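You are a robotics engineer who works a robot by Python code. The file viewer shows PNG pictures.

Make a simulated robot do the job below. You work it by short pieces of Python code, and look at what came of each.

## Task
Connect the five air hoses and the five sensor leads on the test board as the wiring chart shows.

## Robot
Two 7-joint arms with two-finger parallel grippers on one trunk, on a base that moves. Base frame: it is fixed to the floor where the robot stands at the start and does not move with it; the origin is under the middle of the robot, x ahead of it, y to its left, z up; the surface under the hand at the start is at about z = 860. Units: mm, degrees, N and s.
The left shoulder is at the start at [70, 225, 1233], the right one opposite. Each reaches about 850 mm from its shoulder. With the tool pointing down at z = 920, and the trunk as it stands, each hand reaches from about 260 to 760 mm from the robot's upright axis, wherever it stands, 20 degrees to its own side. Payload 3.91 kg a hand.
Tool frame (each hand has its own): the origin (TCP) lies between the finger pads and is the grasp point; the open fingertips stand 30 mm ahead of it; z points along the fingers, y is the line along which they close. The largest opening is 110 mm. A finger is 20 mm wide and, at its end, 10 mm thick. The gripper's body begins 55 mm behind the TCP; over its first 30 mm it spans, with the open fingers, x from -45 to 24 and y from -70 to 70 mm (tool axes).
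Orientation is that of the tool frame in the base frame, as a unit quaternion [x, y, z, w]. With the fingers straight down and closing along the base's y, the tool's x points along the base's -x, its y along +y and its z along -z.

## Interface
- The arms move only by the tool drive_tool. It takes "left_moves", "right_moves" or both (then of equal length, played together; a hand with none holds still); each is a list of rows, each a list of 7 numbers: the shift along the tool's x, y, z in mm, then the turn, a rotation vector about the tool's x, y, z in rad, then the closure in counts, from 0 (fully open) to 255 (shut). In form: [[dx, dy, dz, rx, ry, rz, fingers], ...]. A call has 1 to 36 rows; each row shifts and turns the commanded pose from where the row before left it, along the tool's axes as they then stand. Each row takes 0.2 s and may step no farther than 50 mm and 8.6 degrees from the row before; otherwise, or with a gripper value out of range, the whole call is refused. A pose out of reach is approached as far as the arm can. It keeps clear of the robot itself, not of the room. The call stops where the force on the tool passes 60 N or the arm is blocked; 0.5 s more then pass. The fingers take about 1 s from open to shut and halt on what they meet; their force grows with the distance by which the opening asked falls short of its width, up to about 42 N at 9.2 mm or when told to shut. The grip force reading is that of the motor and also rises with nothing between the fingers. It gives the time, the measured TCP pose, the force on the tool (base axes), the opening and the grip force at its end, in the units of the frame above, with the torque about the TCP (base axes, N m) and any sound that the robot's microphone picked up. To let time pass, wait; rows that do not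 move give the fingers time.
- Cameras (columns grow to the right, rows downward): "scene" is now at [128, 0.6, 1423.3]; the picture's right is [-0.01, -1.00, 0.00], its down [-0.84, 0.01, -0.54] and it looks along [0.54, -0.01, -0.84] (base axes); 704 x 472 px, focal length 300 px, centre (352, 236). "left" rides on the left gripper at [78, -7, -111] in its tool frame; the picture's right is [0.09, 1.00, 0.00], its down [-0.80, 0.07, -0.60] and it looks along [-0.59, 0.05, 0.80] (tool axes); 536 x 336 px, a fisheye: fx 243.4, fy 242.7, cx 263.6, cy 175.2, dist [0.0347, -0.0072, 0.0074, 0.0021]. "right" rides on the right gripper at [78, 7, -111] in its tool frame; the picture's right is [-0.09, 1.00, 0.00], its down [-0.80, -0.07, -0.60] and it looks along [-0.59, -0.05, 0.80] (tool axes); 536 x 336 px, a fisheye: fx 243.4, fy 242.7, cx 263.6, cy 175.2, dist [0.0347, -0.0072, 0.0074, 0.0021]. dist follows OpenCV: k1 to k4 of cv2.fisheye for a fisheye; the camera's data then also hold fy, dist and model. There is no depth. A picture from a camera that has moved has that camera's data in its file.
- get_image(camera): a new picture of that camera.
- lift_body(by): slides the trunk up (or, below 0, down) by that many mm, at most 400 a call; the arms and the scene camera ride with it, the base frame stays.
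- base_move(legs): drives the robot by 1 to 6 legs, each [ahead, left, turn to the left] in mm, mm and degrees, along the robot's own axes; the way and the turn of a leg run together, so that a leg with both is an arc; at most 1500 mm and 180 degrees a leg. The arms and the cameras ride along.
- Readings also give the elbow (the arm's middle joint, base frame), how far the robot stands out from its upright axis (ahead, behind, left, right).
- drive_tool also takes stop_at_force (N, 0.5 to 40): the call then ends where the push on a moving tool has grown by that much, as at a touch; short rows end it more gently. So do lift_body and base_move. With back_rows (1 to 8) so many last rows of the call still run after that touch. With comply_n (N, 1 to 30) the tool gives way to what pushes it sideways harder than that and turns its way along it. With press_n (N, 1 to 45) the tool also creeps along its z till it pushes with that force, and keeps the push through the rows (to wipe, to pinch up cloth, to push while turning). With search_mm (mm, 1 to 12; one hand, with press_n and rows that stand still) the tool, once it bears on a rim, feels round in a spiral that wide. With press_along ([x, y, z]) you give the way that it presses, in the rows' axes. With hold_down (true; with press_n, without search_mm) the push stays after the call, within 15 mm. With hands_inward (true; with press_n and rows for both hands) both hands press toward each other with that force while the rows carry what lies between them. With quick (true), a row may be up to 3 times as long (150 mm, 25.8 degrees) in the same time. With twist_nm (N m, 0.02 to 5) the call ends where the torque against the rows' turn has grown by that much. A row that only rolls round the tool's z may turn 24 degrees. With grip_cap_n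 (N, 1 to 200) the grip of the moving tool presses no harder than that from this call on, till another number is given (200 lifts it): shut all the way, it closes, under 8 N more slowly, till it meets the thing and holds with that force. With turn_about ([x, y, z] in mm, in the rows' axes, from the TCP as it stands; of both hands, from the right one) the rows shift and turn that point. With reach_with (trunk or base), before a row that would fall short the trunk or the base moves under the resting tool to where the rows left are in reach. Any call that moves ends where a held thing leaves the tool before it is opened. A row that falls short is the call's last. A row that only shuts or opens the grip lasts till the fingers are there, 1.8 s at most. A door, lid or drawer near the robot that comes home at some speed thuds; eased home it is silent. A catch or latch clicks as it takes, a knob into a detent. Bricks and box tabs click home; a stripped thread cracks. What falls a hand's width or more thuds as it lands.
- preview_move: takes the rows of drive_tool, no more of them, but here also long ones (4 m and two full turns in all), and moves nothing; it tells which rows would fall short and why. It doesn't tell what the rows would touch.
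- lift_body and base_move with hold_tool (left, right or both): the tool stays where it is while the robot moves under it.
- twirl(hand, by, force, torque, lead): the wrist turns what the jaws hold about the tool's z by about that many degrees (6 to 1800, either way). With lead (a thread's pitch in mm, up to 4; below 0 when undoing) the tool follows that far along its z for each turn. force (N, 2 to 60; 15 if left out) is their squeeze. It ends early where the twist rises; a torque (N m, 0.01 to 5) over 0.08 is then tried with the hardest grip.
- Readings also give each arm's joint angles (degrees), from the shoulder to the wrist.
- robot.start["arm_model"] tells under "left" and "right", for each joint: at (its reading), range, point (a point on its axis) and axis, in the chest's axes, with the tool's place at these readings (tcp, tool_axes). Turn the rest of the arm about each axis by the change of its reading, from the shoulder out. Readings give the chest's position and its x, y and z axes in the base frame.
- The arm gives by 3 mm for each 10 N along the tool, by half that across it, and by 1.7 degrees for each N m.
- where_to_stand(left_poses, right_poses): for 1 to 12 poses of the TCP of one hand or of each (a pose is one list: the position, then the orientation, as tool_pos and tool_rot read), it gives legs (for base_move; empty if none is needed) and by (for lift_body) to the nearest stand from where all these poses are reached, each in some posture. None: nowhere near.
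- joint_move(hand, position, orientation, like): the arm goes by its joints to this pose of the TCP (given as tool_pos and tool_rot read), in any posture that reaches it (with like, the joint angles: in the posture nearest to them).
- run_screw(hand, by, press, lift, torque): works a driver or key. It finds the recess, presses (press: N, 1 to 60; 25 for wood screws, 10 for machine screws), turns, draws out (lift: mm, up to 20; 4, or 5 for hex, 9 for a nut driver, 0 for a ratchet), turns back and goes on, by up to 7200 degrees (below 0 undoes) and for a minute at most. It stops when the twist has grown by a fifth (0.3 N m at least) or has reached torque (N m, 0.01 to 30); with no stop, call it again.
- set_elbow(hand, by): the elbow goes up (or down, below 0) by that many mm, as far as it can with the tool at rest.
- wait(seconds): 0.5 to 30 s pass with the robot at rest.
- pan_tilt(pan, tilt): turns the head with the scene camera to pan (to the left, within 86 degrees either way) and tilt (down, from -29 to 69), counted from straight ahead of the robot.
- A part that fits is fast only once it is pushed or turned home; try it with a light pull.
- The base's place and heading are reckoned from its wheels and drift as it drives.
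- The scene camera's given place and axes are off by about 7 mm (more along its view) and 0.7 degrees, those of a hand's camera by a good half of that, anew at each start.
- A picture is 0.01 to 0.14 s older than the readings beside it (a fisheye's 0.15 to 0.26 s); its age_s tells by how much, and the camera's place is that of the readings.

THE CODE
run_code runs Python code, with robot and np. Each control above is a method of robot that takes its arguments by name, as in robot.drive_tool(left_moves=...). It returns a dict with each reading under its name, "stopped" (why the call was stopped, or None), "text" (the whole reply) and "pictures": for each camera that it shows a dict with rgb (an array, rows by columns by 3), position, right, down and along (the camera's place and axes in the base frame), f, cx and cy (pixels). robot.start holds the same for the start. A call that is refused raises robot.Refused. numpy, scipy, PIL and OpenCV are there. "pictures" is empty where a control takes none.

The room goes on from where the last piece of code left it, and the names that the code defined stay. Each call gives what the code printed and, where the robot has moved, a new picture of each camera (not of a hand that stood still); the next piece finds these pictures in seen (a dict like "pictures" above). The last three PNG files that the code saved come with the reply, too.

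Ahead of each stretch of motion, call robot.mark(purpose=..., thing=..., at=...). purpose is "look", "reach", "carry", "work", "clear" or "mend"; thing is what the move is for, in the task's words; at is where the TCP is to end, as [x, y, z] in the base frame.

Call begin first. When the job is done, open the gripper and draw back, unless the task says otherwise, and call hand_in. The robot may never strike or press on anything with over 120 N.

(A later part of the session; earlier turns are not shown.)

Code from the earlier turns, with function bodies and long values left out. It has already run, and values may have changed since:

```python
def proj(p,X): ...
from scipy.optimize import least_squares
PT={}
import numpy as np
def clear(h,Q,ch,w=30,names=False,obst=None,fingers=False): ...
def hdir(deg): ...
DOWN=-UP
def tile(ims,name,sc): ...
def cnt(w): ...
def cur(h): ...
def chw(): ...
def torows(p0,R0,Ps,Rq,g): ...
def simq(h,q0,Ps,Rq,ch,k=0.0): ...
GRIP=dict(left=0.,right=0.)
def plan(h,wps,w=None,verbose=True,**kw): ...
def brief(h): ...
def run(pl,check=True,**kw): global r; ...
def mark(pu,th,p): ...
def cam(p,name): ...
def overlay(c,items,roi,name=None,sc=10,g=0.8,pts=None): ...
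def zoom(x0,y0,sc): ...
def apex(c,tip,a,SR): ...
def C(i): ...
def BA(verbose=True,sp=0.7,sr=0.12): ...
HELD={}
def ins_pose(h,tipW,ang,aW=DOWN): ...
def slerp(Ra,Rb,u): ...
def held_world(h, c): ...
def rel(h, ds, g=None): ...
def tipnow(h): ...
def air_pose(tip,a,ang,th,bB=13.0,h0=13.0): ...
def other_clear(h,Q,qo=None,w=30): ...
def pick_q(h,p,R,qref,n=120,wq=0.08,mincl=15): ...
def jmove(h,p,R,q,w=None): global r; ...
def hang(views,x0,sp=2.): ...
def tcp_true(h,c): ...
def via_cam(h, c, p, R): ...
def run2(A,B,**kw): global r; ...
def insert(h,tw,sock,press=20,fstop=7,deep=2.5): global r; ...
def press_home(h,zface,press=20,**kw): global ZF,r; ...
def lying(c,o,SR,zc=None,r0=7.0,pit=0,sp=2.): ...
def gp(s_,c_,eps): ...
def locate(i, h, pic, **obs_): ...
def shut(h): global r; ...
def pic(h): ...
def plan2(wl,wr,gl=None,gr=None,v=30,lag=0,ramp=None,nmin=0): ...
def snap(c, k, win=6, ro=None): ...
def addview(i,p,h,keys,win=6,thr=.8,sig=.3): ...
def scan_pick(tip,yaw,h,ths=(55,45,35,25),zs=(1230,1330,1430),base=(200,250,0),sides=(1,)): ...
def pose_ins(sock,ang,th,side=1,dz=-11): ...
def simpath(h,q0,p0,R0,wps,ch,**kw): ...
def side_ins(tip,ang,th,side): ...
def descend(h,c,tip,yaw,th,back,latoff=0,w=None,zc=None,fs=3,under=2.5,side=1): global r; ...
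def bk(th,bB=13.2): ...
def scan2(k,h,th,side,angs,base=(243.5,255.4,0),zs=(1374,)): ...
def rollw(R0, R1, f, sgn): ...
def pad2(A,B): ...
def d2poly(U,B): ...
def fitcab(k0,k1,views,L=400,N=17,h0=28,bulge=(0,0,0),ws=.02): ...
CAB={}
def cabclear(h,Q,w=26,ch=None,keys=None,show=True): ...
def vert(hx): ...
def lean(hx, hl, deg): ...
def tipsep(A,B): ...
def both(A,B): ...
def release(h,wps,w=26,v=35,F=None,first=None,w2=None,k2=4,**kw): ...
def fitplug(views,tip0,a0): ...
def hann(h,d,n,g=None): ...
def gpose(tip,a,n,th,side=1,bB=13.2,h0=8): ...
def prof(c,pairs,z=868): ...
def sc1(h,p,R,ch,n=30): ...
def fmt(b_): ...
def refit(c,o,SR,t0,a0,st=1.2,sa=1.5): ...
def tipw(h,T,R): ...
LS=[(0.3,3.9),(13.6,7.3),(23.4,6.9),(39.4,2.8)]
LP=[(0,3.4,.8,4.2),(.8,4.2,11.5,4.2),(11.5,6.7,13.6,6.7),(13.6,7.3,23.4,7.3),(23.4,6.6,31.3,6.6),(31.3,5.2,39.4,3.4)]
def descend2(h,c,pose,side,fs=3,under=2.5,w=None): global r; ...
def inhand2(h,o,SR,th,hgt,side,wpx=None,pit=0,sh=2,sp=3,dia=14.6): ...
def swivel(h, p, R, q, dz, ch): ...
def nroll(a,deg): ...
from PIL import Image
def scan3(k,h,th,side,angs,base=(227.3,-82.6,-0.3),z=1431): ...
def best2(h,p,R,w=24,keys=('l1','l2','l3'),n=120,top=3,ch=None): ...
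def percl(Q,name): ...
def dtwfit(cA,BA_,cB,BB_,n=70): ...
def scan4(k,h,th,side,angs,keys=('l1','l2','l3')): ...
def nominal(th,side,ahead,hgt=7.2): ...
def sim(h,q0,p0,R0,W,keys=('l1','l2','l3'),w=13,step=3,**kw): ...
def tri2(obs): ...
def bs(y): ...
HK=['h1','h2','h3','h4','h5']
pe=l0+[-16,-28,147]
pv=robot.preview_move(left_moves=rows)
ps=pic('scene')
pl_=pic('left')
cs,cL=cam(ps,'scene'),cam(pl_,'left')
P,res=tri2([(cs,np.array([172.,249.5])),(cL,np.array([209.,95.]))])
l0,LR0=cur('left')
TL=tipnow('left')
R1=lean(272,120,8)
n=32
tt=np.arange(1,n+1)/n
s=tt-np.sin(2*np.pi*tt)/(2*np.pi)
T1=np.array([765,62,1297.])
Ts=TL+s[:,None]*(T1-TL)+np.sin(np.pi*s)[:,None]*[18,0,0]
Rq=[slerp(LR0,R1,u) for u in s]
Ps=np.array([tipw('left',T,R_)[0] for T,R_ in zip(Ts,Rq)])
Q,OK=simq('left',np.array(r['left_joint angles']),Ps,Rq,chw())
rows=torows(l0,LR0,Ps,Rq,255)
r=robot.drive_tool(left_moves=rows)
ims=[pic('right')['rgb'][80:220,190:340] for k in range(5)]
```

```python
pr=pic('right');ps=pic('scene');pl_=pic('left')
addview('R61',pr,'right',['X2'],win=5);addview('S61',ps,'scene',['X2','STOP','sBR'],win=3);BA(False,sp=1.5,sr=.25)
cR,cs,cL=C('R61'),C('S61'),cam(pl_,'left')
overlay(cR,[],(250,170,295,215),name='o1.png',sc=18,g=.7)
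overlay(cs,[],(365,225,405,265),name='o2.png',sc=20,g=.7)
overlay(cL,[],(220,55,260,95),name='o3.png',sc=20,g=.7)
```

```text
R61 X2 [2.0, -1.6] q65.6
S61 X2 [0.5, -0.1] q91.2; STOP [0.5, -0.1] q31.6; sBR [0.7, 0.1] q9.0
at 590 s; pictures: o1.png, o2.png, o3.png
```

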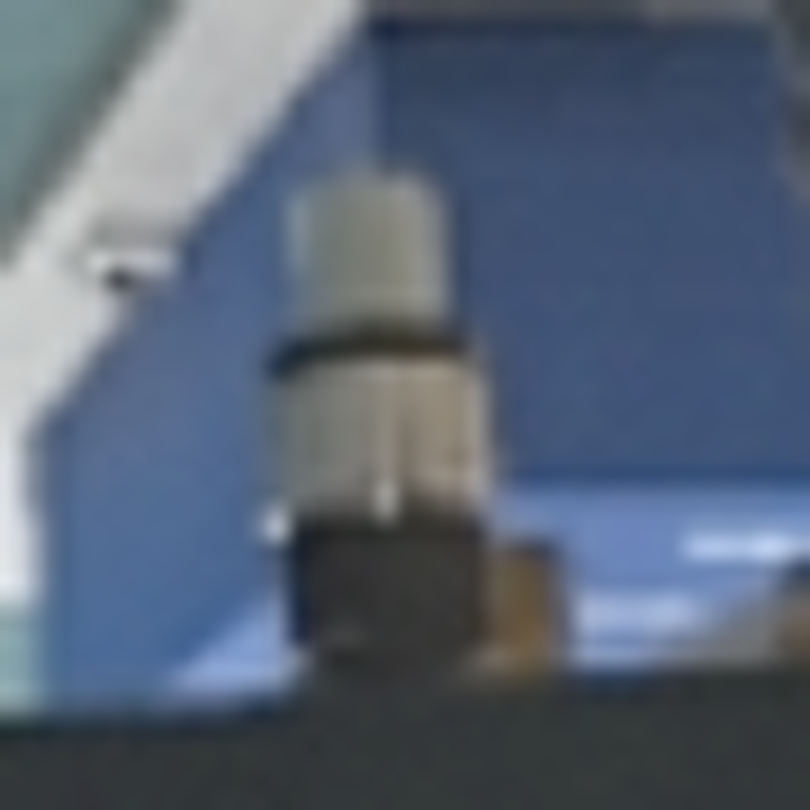

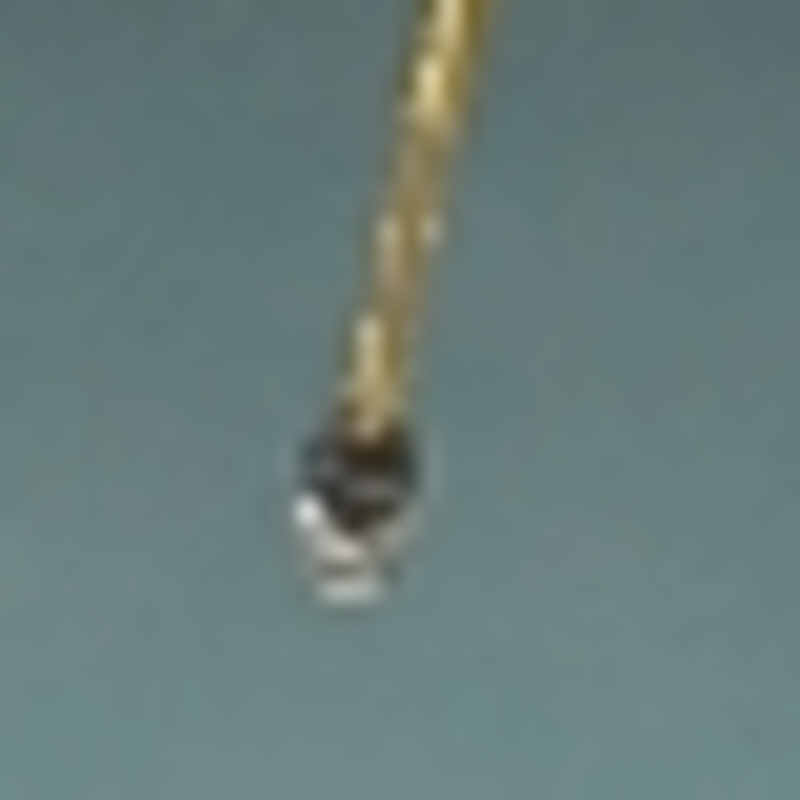

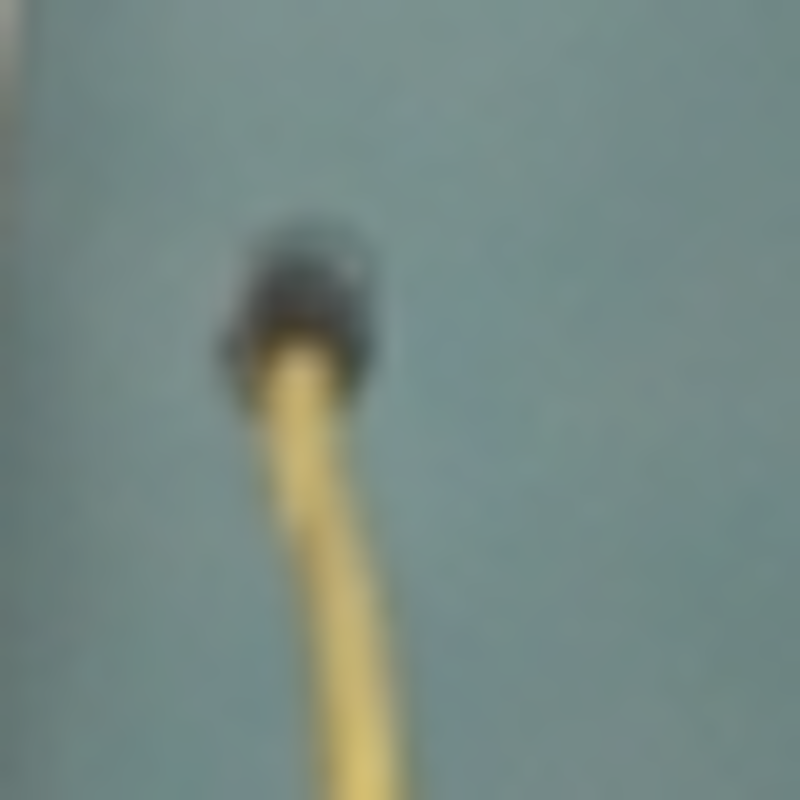

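```python
oR=zoom(250,170,18)((368,178),(376,358),(386,518),(None,None))
us=zoom(365,225,20)((350,572),(370,425));uL=zoom(220,55,20)((300,352))
def f(x):
    a=np.array([np.radians(x[3]),np.radians(x[4]),-1]);a/=np.linalg.norm(a);e=(apex(cR,x[:3],a,LS)-oR).ravel()/.4
    return np.r_[e[np.isfinite(e)],(proj(cs,np.array([x[:3],x[:3]-39.4*a]))-us).ravel()/.6,(proj(cL,x[:3]-39.4*a)-uL[0])/1.5,x[3:]/6]
q=least_squares(f,[745,-15,955,0,0]);print(q.x,q.fun);tH=q.x[:3];aH=np.array([*np.radians(q.x[3:]),-1]);aH/=np.linalg.norm(aH)
Sc=np.array([(383.5,245),(387,228),(396,207),(406,188),(410,173),(402,160),(394,140),(384,121),(372,116),(360,122)],float)
cab=np.array([least_squares(lambda x:np.r_[proj(cs,x)-u,(x[0]-xx)*.2],[750,-20,1100]).x for u,xx in zip(Sc,np.linspace(tH[0],765,len(Sc)))]);print(cab.round())
CAB['l5']=cab[1:]
for hh in(285,300,315,325):
    print(hh,end='');best2('right',*air_pose(tH,aH,hh,55,bB=14.3,h0=10.5),keys=('l4','l5'),top=1,n=50,w=30)
```

```text
[738.  -17.3 958.    0.2  -0.9] [-0.3 -0.4  0.2  0.6  0.2 -0.3 -0.2  0.3 -0.3 -0.5  0.2  0.7  0.  -0.2]
[[ 738.  -18. 1000.]
 [ 741.  -21. 1069.]
 [ 744.  -33. 1141.]
 [ 747.  -46. 1195.]
 [ 750.  -48. 1231.]
 [ 753.  -30. 1260.]
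 [ 756.  -13. 1300.]
 [ 759.    6. 1334.]
 [ 762.   24. 1341.]
 [ 765.   42. 1328.]]
285   [ 64  31 -86  68 -62  16  18] cl 107 ybox jm 22 cab [46, 5] elbow [ 546 -312 1320]
300   [ 71  22 -97  55 -67  27   3] cl 82 wall jm 16 cab [60, 4] elbow [ 575 -267 1341]
315   [  77    9 -116   41  -68   45  -10] cl 63 wall jm 16 cab [77, 5] elbow [ 596 -202 1361]
325   [ 56  -4  26   8 -78 -99 -71] cl 47 wall jm 5 cab [79, 5] elbow [ 565 -161 1284]
at 590 s; pictures: none, as the robot has not moved
```

```python
hh=296
pgR,RgR=air_pose(tH,aH,hh,55,bB=14.3,h0=10);pv_,Rv_=via_cam('right',cR,pgR,RgR)
pre=pv_+34*hdir(hh)
p0,R0=cur('right')
pl=plan('right',[(pre,Rv_)],w=34,v=20)
mark('reach','STOP lead, second plug',pv_)
print(run(pl))
pr=pic('right');ps=pic('scene');pl_=pic('left');cR,cs,cL=cam(pr,'right'),cam(ps,'scene'),cam(pl_,'left')
overlay(cR,[(tH,aH,LP)],(232,120,302,205),name='o1.png',sc=11,g=.6)
overlay(cs,[(tH,aH,LP)],(365,225,415,265),name='o2.png',sc=18,g=.7)
```

```text
plan 7 rows ok True clear 75 wall@0 jm 27 qend [  76   25 -108   58  -57   35   11]
right t 592.0 stop None pos [ 759.4  -59.1 1001.5] F [0.2, 0.4, 0.1] w 34.0 gf 0.0 q [  77   27 -107   60  -58   34   11] elb [571.6, -288.7, 1361.5] chest z 1431.3 {}
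  err [ 0.1  0.6 -1.3] rot [-0.2 -0.1  0.1]
True
at 592 s; pictures: scene, right, o1.png, o2.png
```

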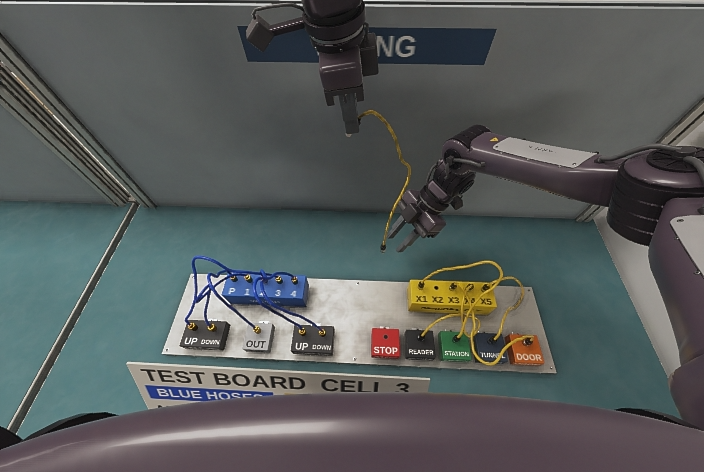

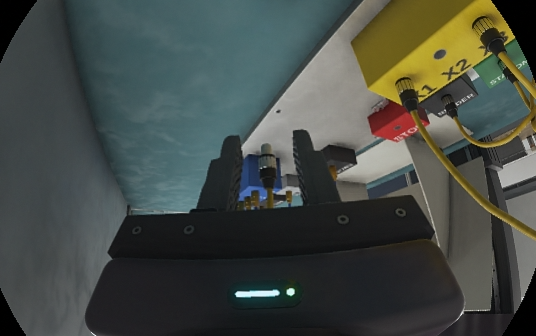

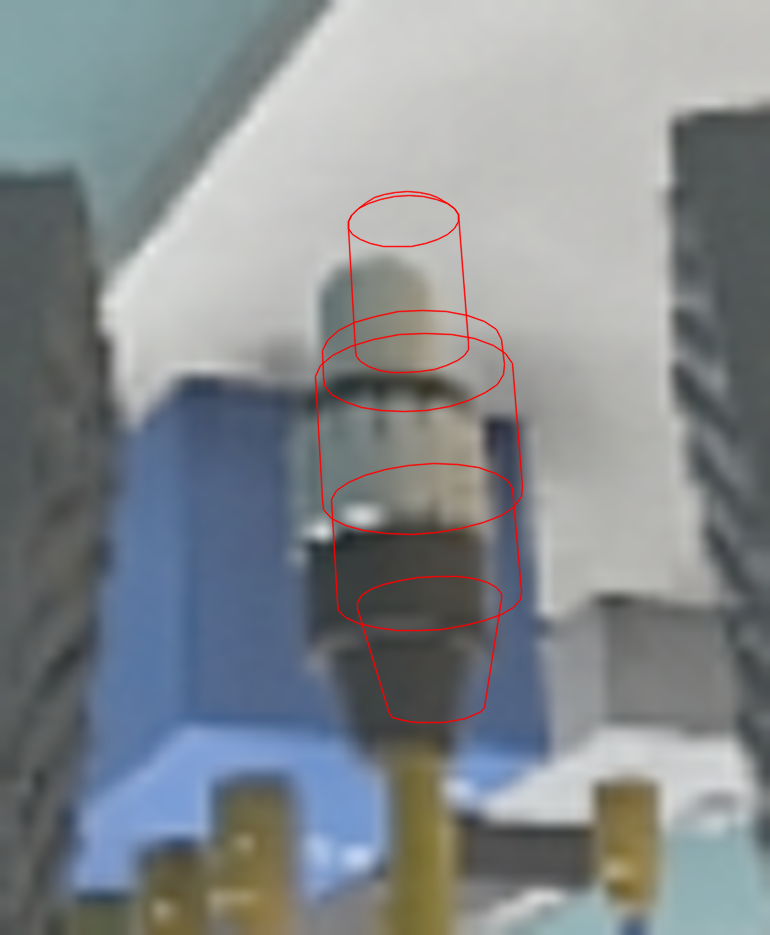

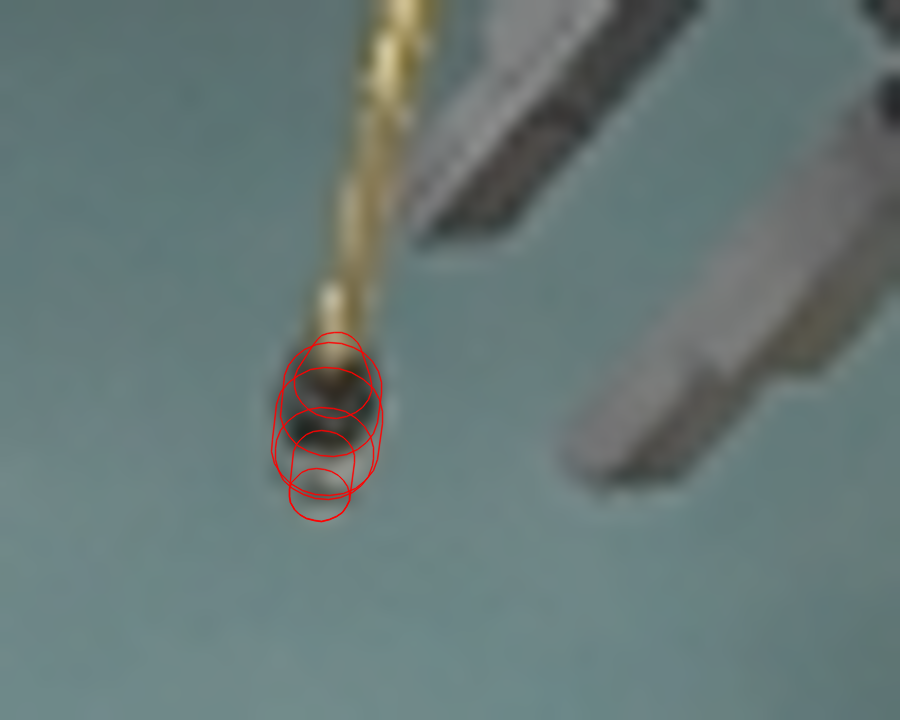

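```python
ims=[pic('right')['rgb'][130:200,240:295] for k in range(4)];tile(ims,'o2.png',6)
oR=zoom(232,120,11)((376,256),(388,398),(397,530),(412,745))
us=zoom(365,225,18)((320,482),(334,360))
def f(x):
    a=np.array([np.radians(x[3]),np.radians(x[4]),-1]);a/=np.linalg.norm(a);e=(apex(cR,x[:3],a,LS)-oR).ravel()/.4
    return np.r_[e[np.isfinite(e)],(proj(cs,np.array([x[:3],x[:3]-39.4*a]))-us).ravel()/.8,x[3:]/3]
q=least_squares(f,[*tH,0,0]);print(q.x,q.fun,tipnow('left'));tH=q.x[:3];aH=np.array([*np.radians(q.x[3:]),-1]);aH/=np.linalg.norm(aH)
overlay(cR,[(tH,aH,LP)],(232,120,302,205),name='o1.png',sc=11,g=.6)
```

```text
[738.5 -13.4 961.6  -0.1   0.9] [ 0.2 -0.2 -0.2 -0.7 -0.  -1.7  0.5  2.4 -2.  -0.1 -1.1 -1.7 -0.   0.3] [ 767.9   63.2 1297.5]
at 592 s; pictures: o2.png, o1.png
```

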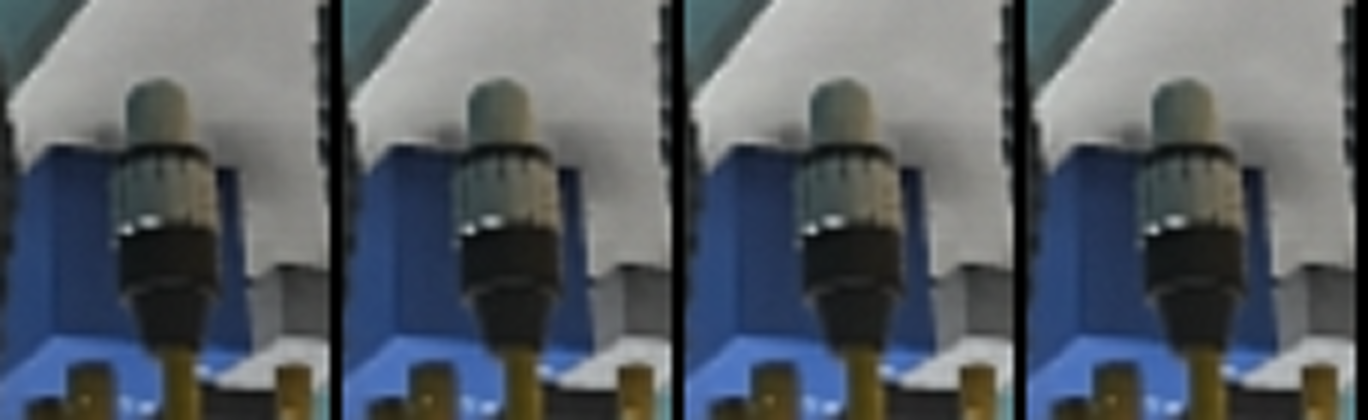

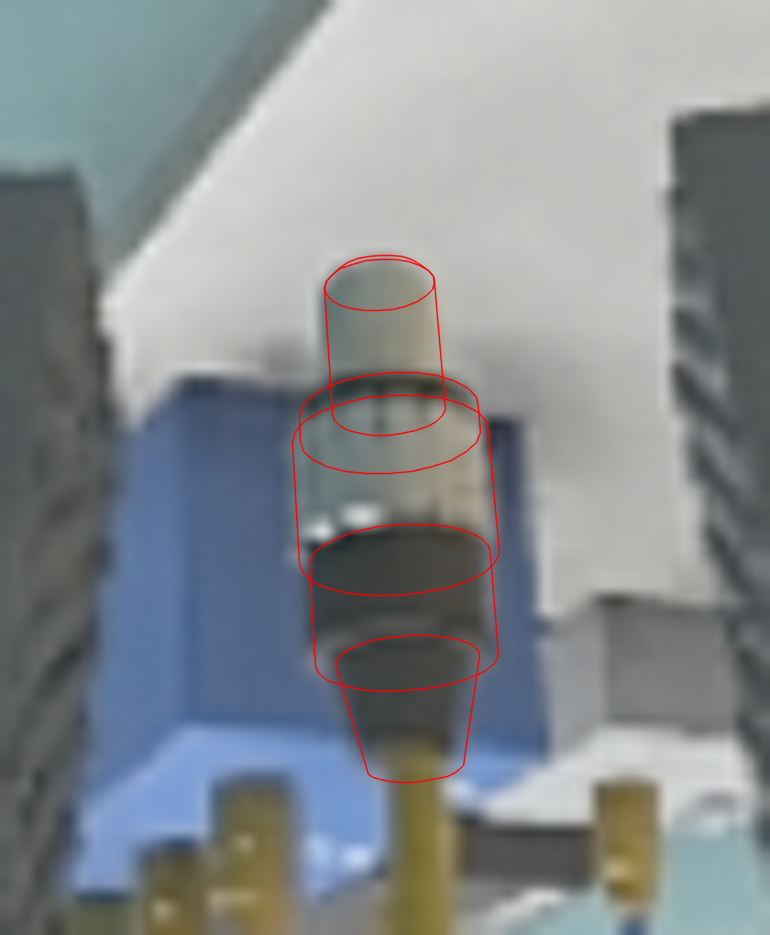

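```python
v=tH-cR['position'];v/=np.linalg.norm(v);tH2=tH-1.3*v
pgR,RgR=air_pose(tH2,DOWN,hh,55,bB=14.3,h0=10.5);pv_,Rv_=via_cam('right',cR,pgR,RgR)
p0,R0=cur('right');n=6;tt=np.arange(1,n+1)/n;s=tt-np.sin(2*np.pi*tt)/(2*np.pi)
Ps=p0+s[:,None]*(pv_-p0);rows=torows(p0,R0,Ps,[slerp(R0,Rv_,u) for u in s],cnt(30))
r=robot.drive_tool(right_moves=rows);GRIP['right']=cnt(30);brief('right');print(cur('right')[0]-pv_)
pr=pic('right');ps=pic('scene');cR,cs=cam(pr,'right'),cam(ps,'scene')
overlay(cR,[(tH2,DOWN,LP)],(227,105,307,195),name='o1.png',sc=10,g=.6)
overlay(cs,[(tH2,DOWN,LP)],(365,225,415,265),name='o2.png',sc=18,g=.7)
```

```text
right t 593.6 stop None pos [ 746.5  -26.6 1003.6] F [-0.4, -0.5, -0.3] w 30.2 gf 0.0 q [  75   26 -104   64  -57   31   15] elb [572.2, -285.8, 1357.6] chest z 1431.3 {}
[1.  0.1 0. ]
at 595 s; pictures: scene, right, o1.png, o2.png
```

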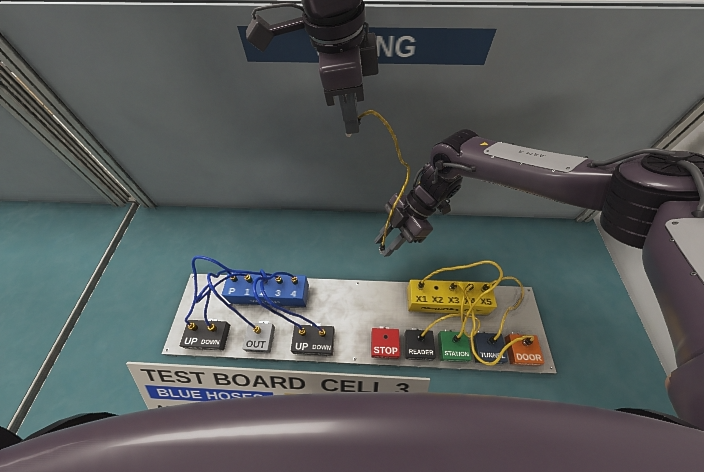

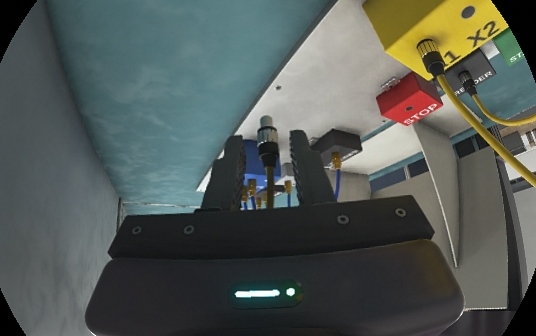

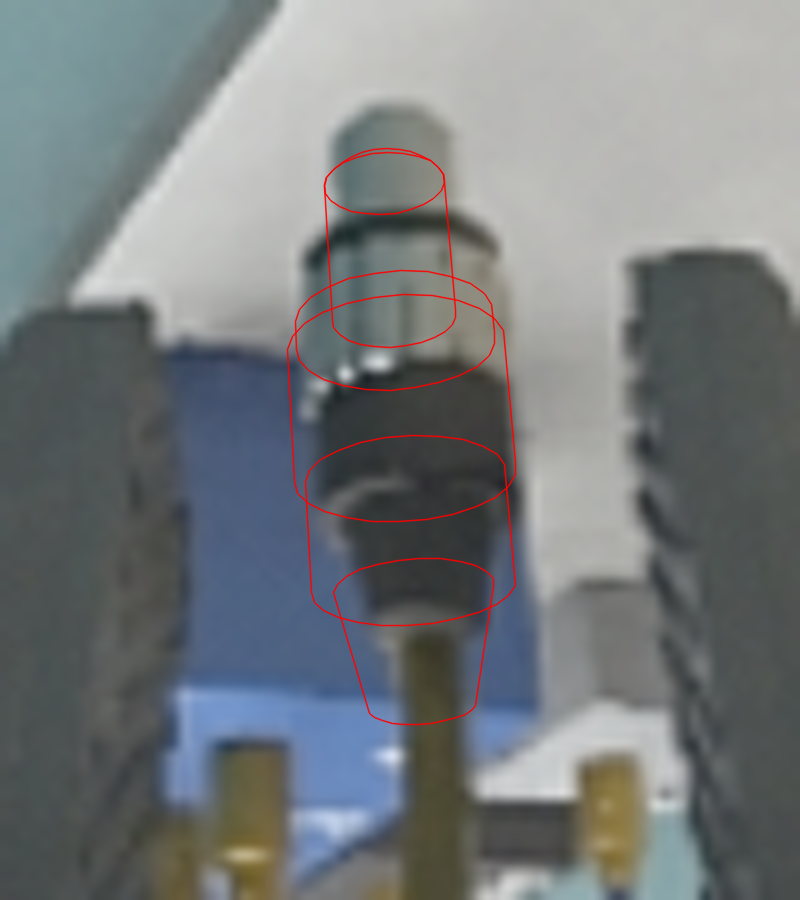

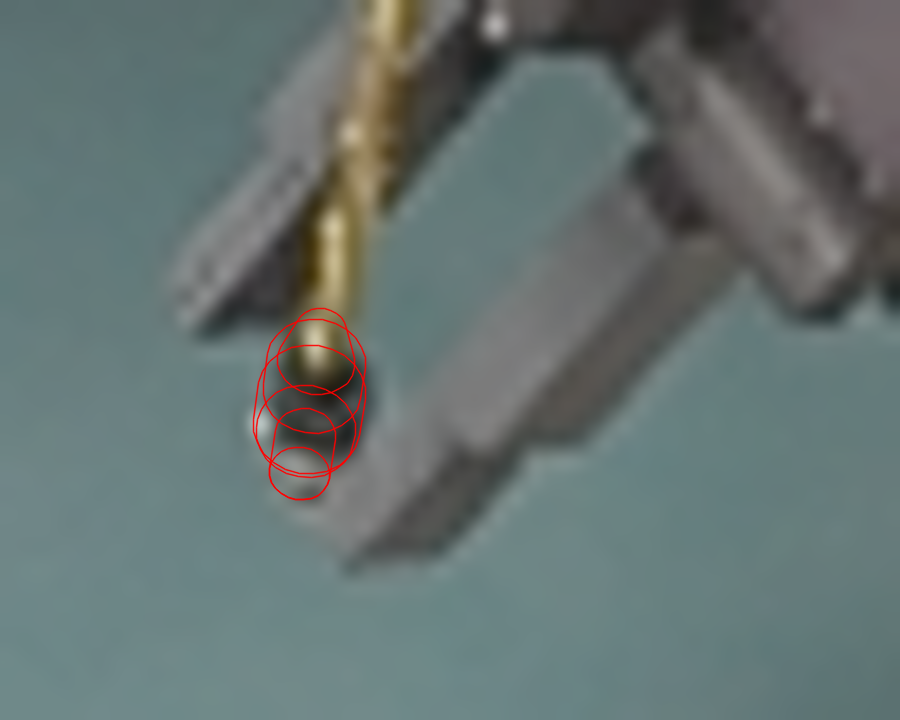

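```python
P_=[pic('right') for k in range(5)];tile([p['rgb'][105:195,237:297] for p in P_],'o2.png',5)
pr=P_[-1];cR=cam(pr,'right');ps=pic('scene');cs=cam(ps,'scene');pl_=pic('left');cL=cam(pl_,'left')
overlay(cR,[],(227,105,307,195),name='o1.png',sc=10,g=.6)
overlay(cs,[],(355,105,465,265),name='o3.png',sc=7,g=.7);print(tipnow('left'))
```

```text
[ 767.8   63.1 1297.5]
at 595 s; pictures: o2.png, o1.png, o3.png
```

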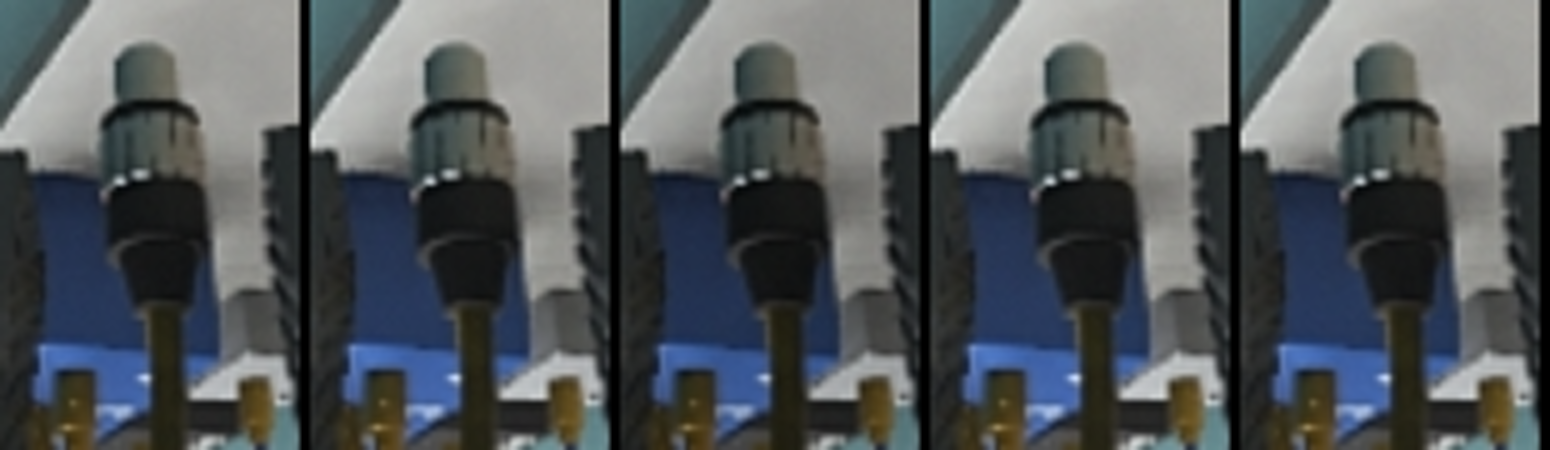

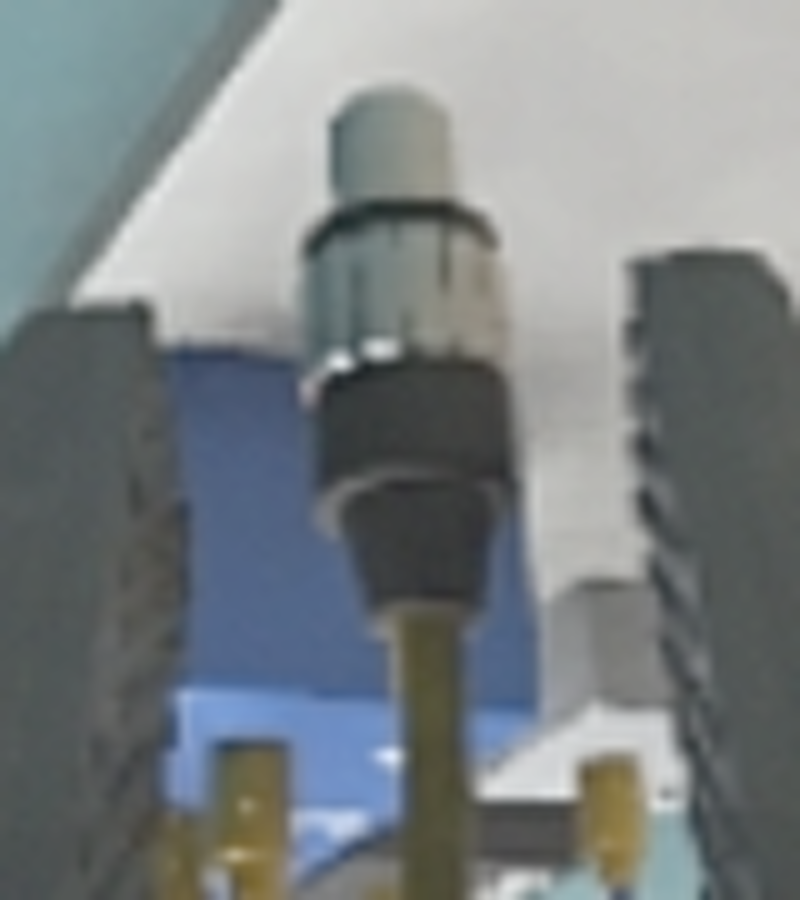

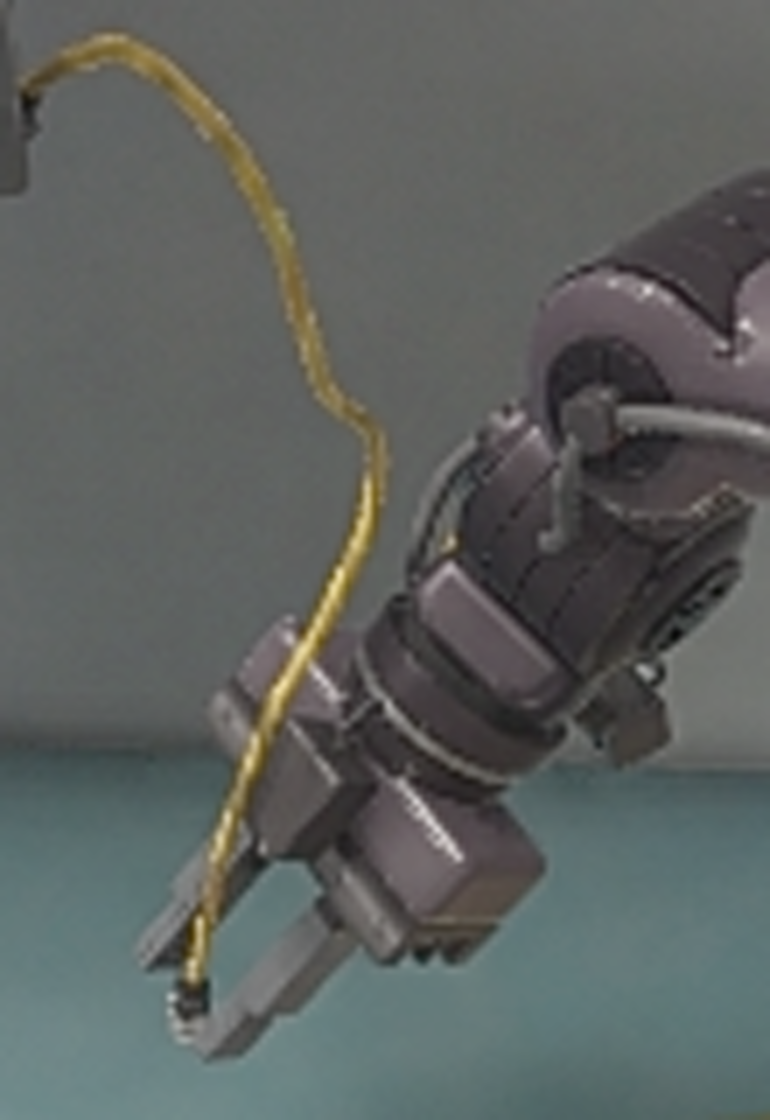

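```python
oR=zoom(227,105,10)((391,84),(401,220),(411,356),(428,603))
overlay(cs,[],(365,225,415,265),name='o2.png',sc=18,g=.7)
for sp in(2,10):
    for hg in(8,11,14): H_=inhand2('right',oR,LS,55,hg,1,sh=1,sp=sp)
H_=inhand2('right',oR,LS,55,11,1,sh=4,sp=6,wpx=20.8)
```

```text
inhand [29.7  8.1 -0.9  0.4 -0.1] res [-0.  -0.  -0.   0.5 -0.2 -0.5 -0.   0.1  0.1  0.2 -0.9 -0.1  0. ] width px 21.2
inhand [28.3 10.5 -0.9 -0.9 -0.1] res [-0.  -0.1 -0.1  0.  -0.2 -0.7  0.   0.8 -0.5 -0.4 -0.9 -0.   0. ] width px 21.6
inhand [26.8 13.1 -1.  -2.2 -0. ] res [-0.  -0.2 -0.1 -0.4 -0.2 -1.   0.1  1.5 -0.9 -1.1 -1.  -0.   0. ] width px 21.9
inhand [29.7  8.  -0.9  0.6 -0.1] res [-0.  -0.1 -0.   0.5 -0.2 -0.4 -0.   0.1 -0.   0.1 -0.9 -0.1  0. ] width px 21.2
inhand [28.2 10.7 -0.9 -1.3 -0.1] res [-0.   0.1 -0.1  0.  -0.2 -0.8  0.   0.7 -0.3 -0.1 -0.9 -0.   0. ] width px 21.6
inhand [26.6 13.4 -1.  -3.1 -0. ] res [-0.   0.3 -0.1 -0.4 -0.2 -1.2  0.   1.3 -0.6 -0.3 -1.  -0.   0. ] width px 22.0
inhand [30.   7.5 -0.9  1.  -0.1] res [-0.  -0.2 -0.   0.6 -0.1 -0.4 -0.  -0.  -0.9  0.2 -0.9 -0.1  0.8] width px 21.1
at 595 s; pictures: o2.png
```

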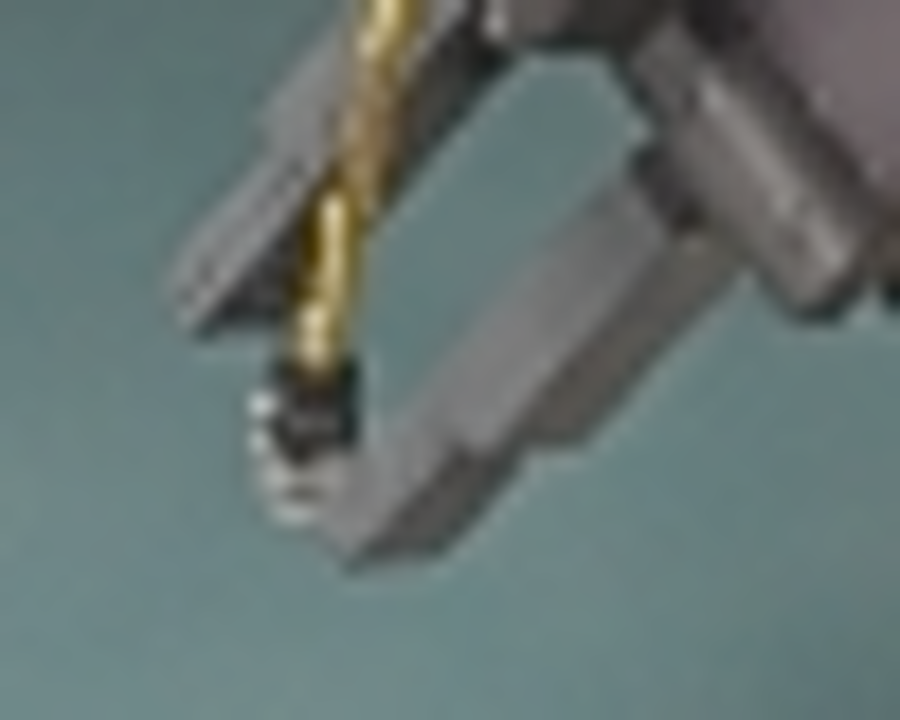

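```python
d=np.array([0,0,-3.6])-1.5*hdir(hh)+cur('right')[1][:,1]*-0.7
r=robot.drive_tool(right_moves=rel('right',[d*.55,d*.45]))
shut('right')
pr=pic('right');ps=pic('scene');cR,cs=cam(pr,'right'),cam(ps,'scene')
HELD['right']=nominal(55,1,25.7,10)
overlay(cR,[(*held_world('right',cR),LP)],(227,105,307,195),name='o1.png',sc=10,g=.6)
```

```text
shut 12.4 41.7 [-0.3, -0.8, -0.6]
at 598 s; pictures: scene, right, o1.png
```

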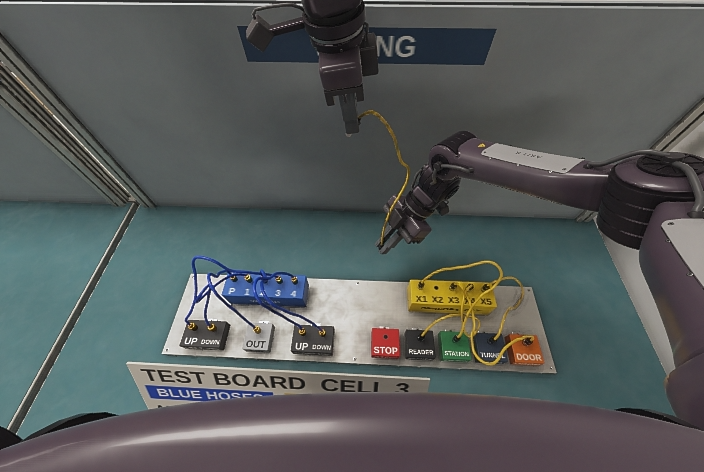

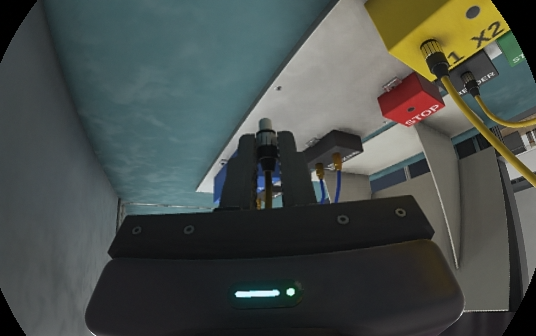

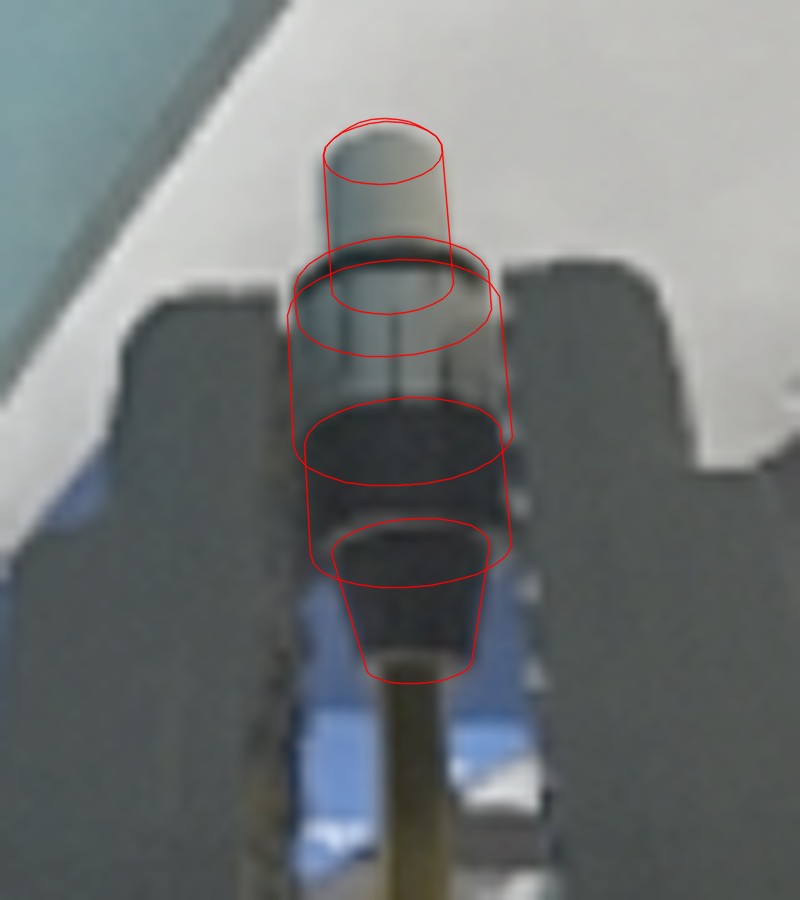

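```python
oR=zoom(227,105,10)((384,127),(395,264),(405,402),(415,652))
HELD['right']=inhand2('right',oR,LS,55,9.5,1,sh=1.5,sp=2,wpx=21.4)
p0,R0=cur('right');l0,LR0=cur('left');TR=tipnow('right')
pX,RX=ins_pose('right',PT['X2']+[0,0,10],343)
wr=[tipw('right',(738,-70,972),slerp(R0,RX,.35)),tipw('right',(715,-135,972),slerp(R0,RX,.9)),tipw('right',(672,-147,958),RX),(pX,RX)]
pLw,RLw=ins_pose('left',(678,35,1075),66)
wl=[tipw('left',(725,55,1190),slerp(LR0,RLw,.55)),(pLw,RLw)]
A,B=plan2(wl,wr,v=20,lag=1);T=tipsep(A,B)
cabclear('left',A['Q'],13,keys=HK+['l4']);cabclear('right',B['Q'],13,keys=['l1','l2','l3','l4']);print(B['Q'][::2].round(),A['Q'][-1].round())
print(robot.preview_move(left_moves=A['rows'],right_moves=B['rows'])['text'])
```

```text
inhand [25.8  8.9 -0.1 -0.6 -0.6] res [ 0.4 -0.3 -0.2  0.4 -0.7 -0.5  0.5  0.3 -0.4 -0.3 -0.1 -0.3  0.2] width px 21.5
plan 14 rows ok True clear 91 self@0 jm 15 qend [  98   28 -119   96  -38   29   51]
plan 13 rows ok True clear 50 wall@6 jm 7 qend [  87   21 -135   67  -62   45  -31]
between arms 109.0 13
  plug distance max 340 min 224
  cables {'h3': (164, 13, 67), 'h1': (195, 13, 67), 'h2': (175, 13, 67), 'h4': (137, 13, 50), 'h5': (102, 13, 50), 'l4': (168, 13, 10)}
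  cables {'l1': (73, 13, 62), 'l2': (20, 13, 11), 'l3': (41, 13, 12), 'l4': (15, 13, 2)}
[[  75.   26. -104.   63.  -57.   31.   15.]
 [  78.   23. -110.   59.  -60.   37.    6.]
 [  82.   20. -119.   53.  -64.   47.   -7.]
 [  85.   15. -131.   49.  -65.   55.  -21.]
 [  88.   12. -140.   50.  -65.   59.  -32.]
 [  89.   17. -138.   60.  -64.   52.  -33.]
 [  88.   21. -136.   66.  -62.   46.  -31.]] [  98.   28. -119.   96.  -38.   29.   51.]
every row is in reach
at 598 s; pictures: scene
```

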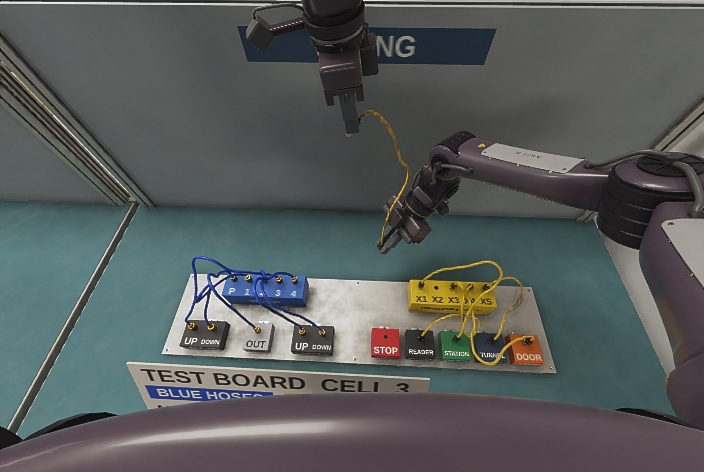

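```python
wr=[tipw('right',(738,-70,972),slerp(R0,RX,.35)),tipw('right',(715,-140,972),slerp(R0,RX,.9)),tipw('right',(674,-150,958),RX),(pX,RX)]
A,B=plan2(wl,wr,v=16,lag=1)
mark('carry','STOP lead to X2',pX)
print(run2(A,B));print(tipnow('left'),tipnow('right'))
pr=pic('right');pl_=pic('left');ps=pic('scene')
addview('R62',pr,'right',['X2','STOP'],win=7);addview('L62',pl_,'left',['X2','STOP'],win=5);BA(False,sp=1.5,sr=.25)
t,a=held_world('right',C('R62'));print(t,a,PT['X2'])
its=[(t,a,LP)]+[(PT[k]-[0,0,11.5],DOWN,LP) for k in('X1','X3','X4')]
overlay(C('R62'),its,(195,75,345,185),name='o1.png',sc=8,pts=[PT['X2']])
u=proj(C('L62'),PT['X2']);print(u)
overlay(C('L62'),its,(int(u[0])-25,int(u[1])-20,int(u[0])+25,int(u[1])+35),name='o2.png',sc=16,pts=[PT['X2']])
Image.fromarray(pl_['rgb']).resize((1072,672),Image.LANCZOS).save('l.png')
```

```text
plan 17 rows ok True clear 91 self@0 jm 14 qend [  98   28 -119   96  -38   29   51]
plan 16 rows ok True clear 49 wall@8 jm 6 qend [  88   21 -136   67  -62   45  -30]
between arms 109.0 16
left t 601.5 stop None pos [ 683.2   52.5 1119.4] F [0.6, -0.2, 0.7] w 12.1 gf 42.5 q [  98   29 -119   97  -38   29   51] elb [572.0, 408.5, 1463.0] chest z 1431.2 {}
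  err [-2.2  0.9  0.5]
right t 601.5 stop None pos [ 666.  -147.2  988.3] F [0.0, 0.3, -0.3] w 12.4 gf 42.2 q [  86   23 -130   67  -67   42  -33] elb [584.7, -275.6, 1396.0] chest z 1431.2 {}
  err [-1.2  1.1  1.4]
True
[ 675.8   35.8 1075.5] [ 650.5 -142.6  943.5]
R62 X2 [0.1, -0.4] q7.6; STOP [-0.2, -0.2] q10.6
L62 X2 [-1.2, 0.4] q1.7; STOP [-0.4, -0.1] q28.8
[ 652.2 -142.9  945. ] [-0. -0. -1.] [ 651.7 -143.6  932.1]
[291.6 102.5]
at 601 s; pictures: scene, right, left, o1.png, o2.png, l.png
```

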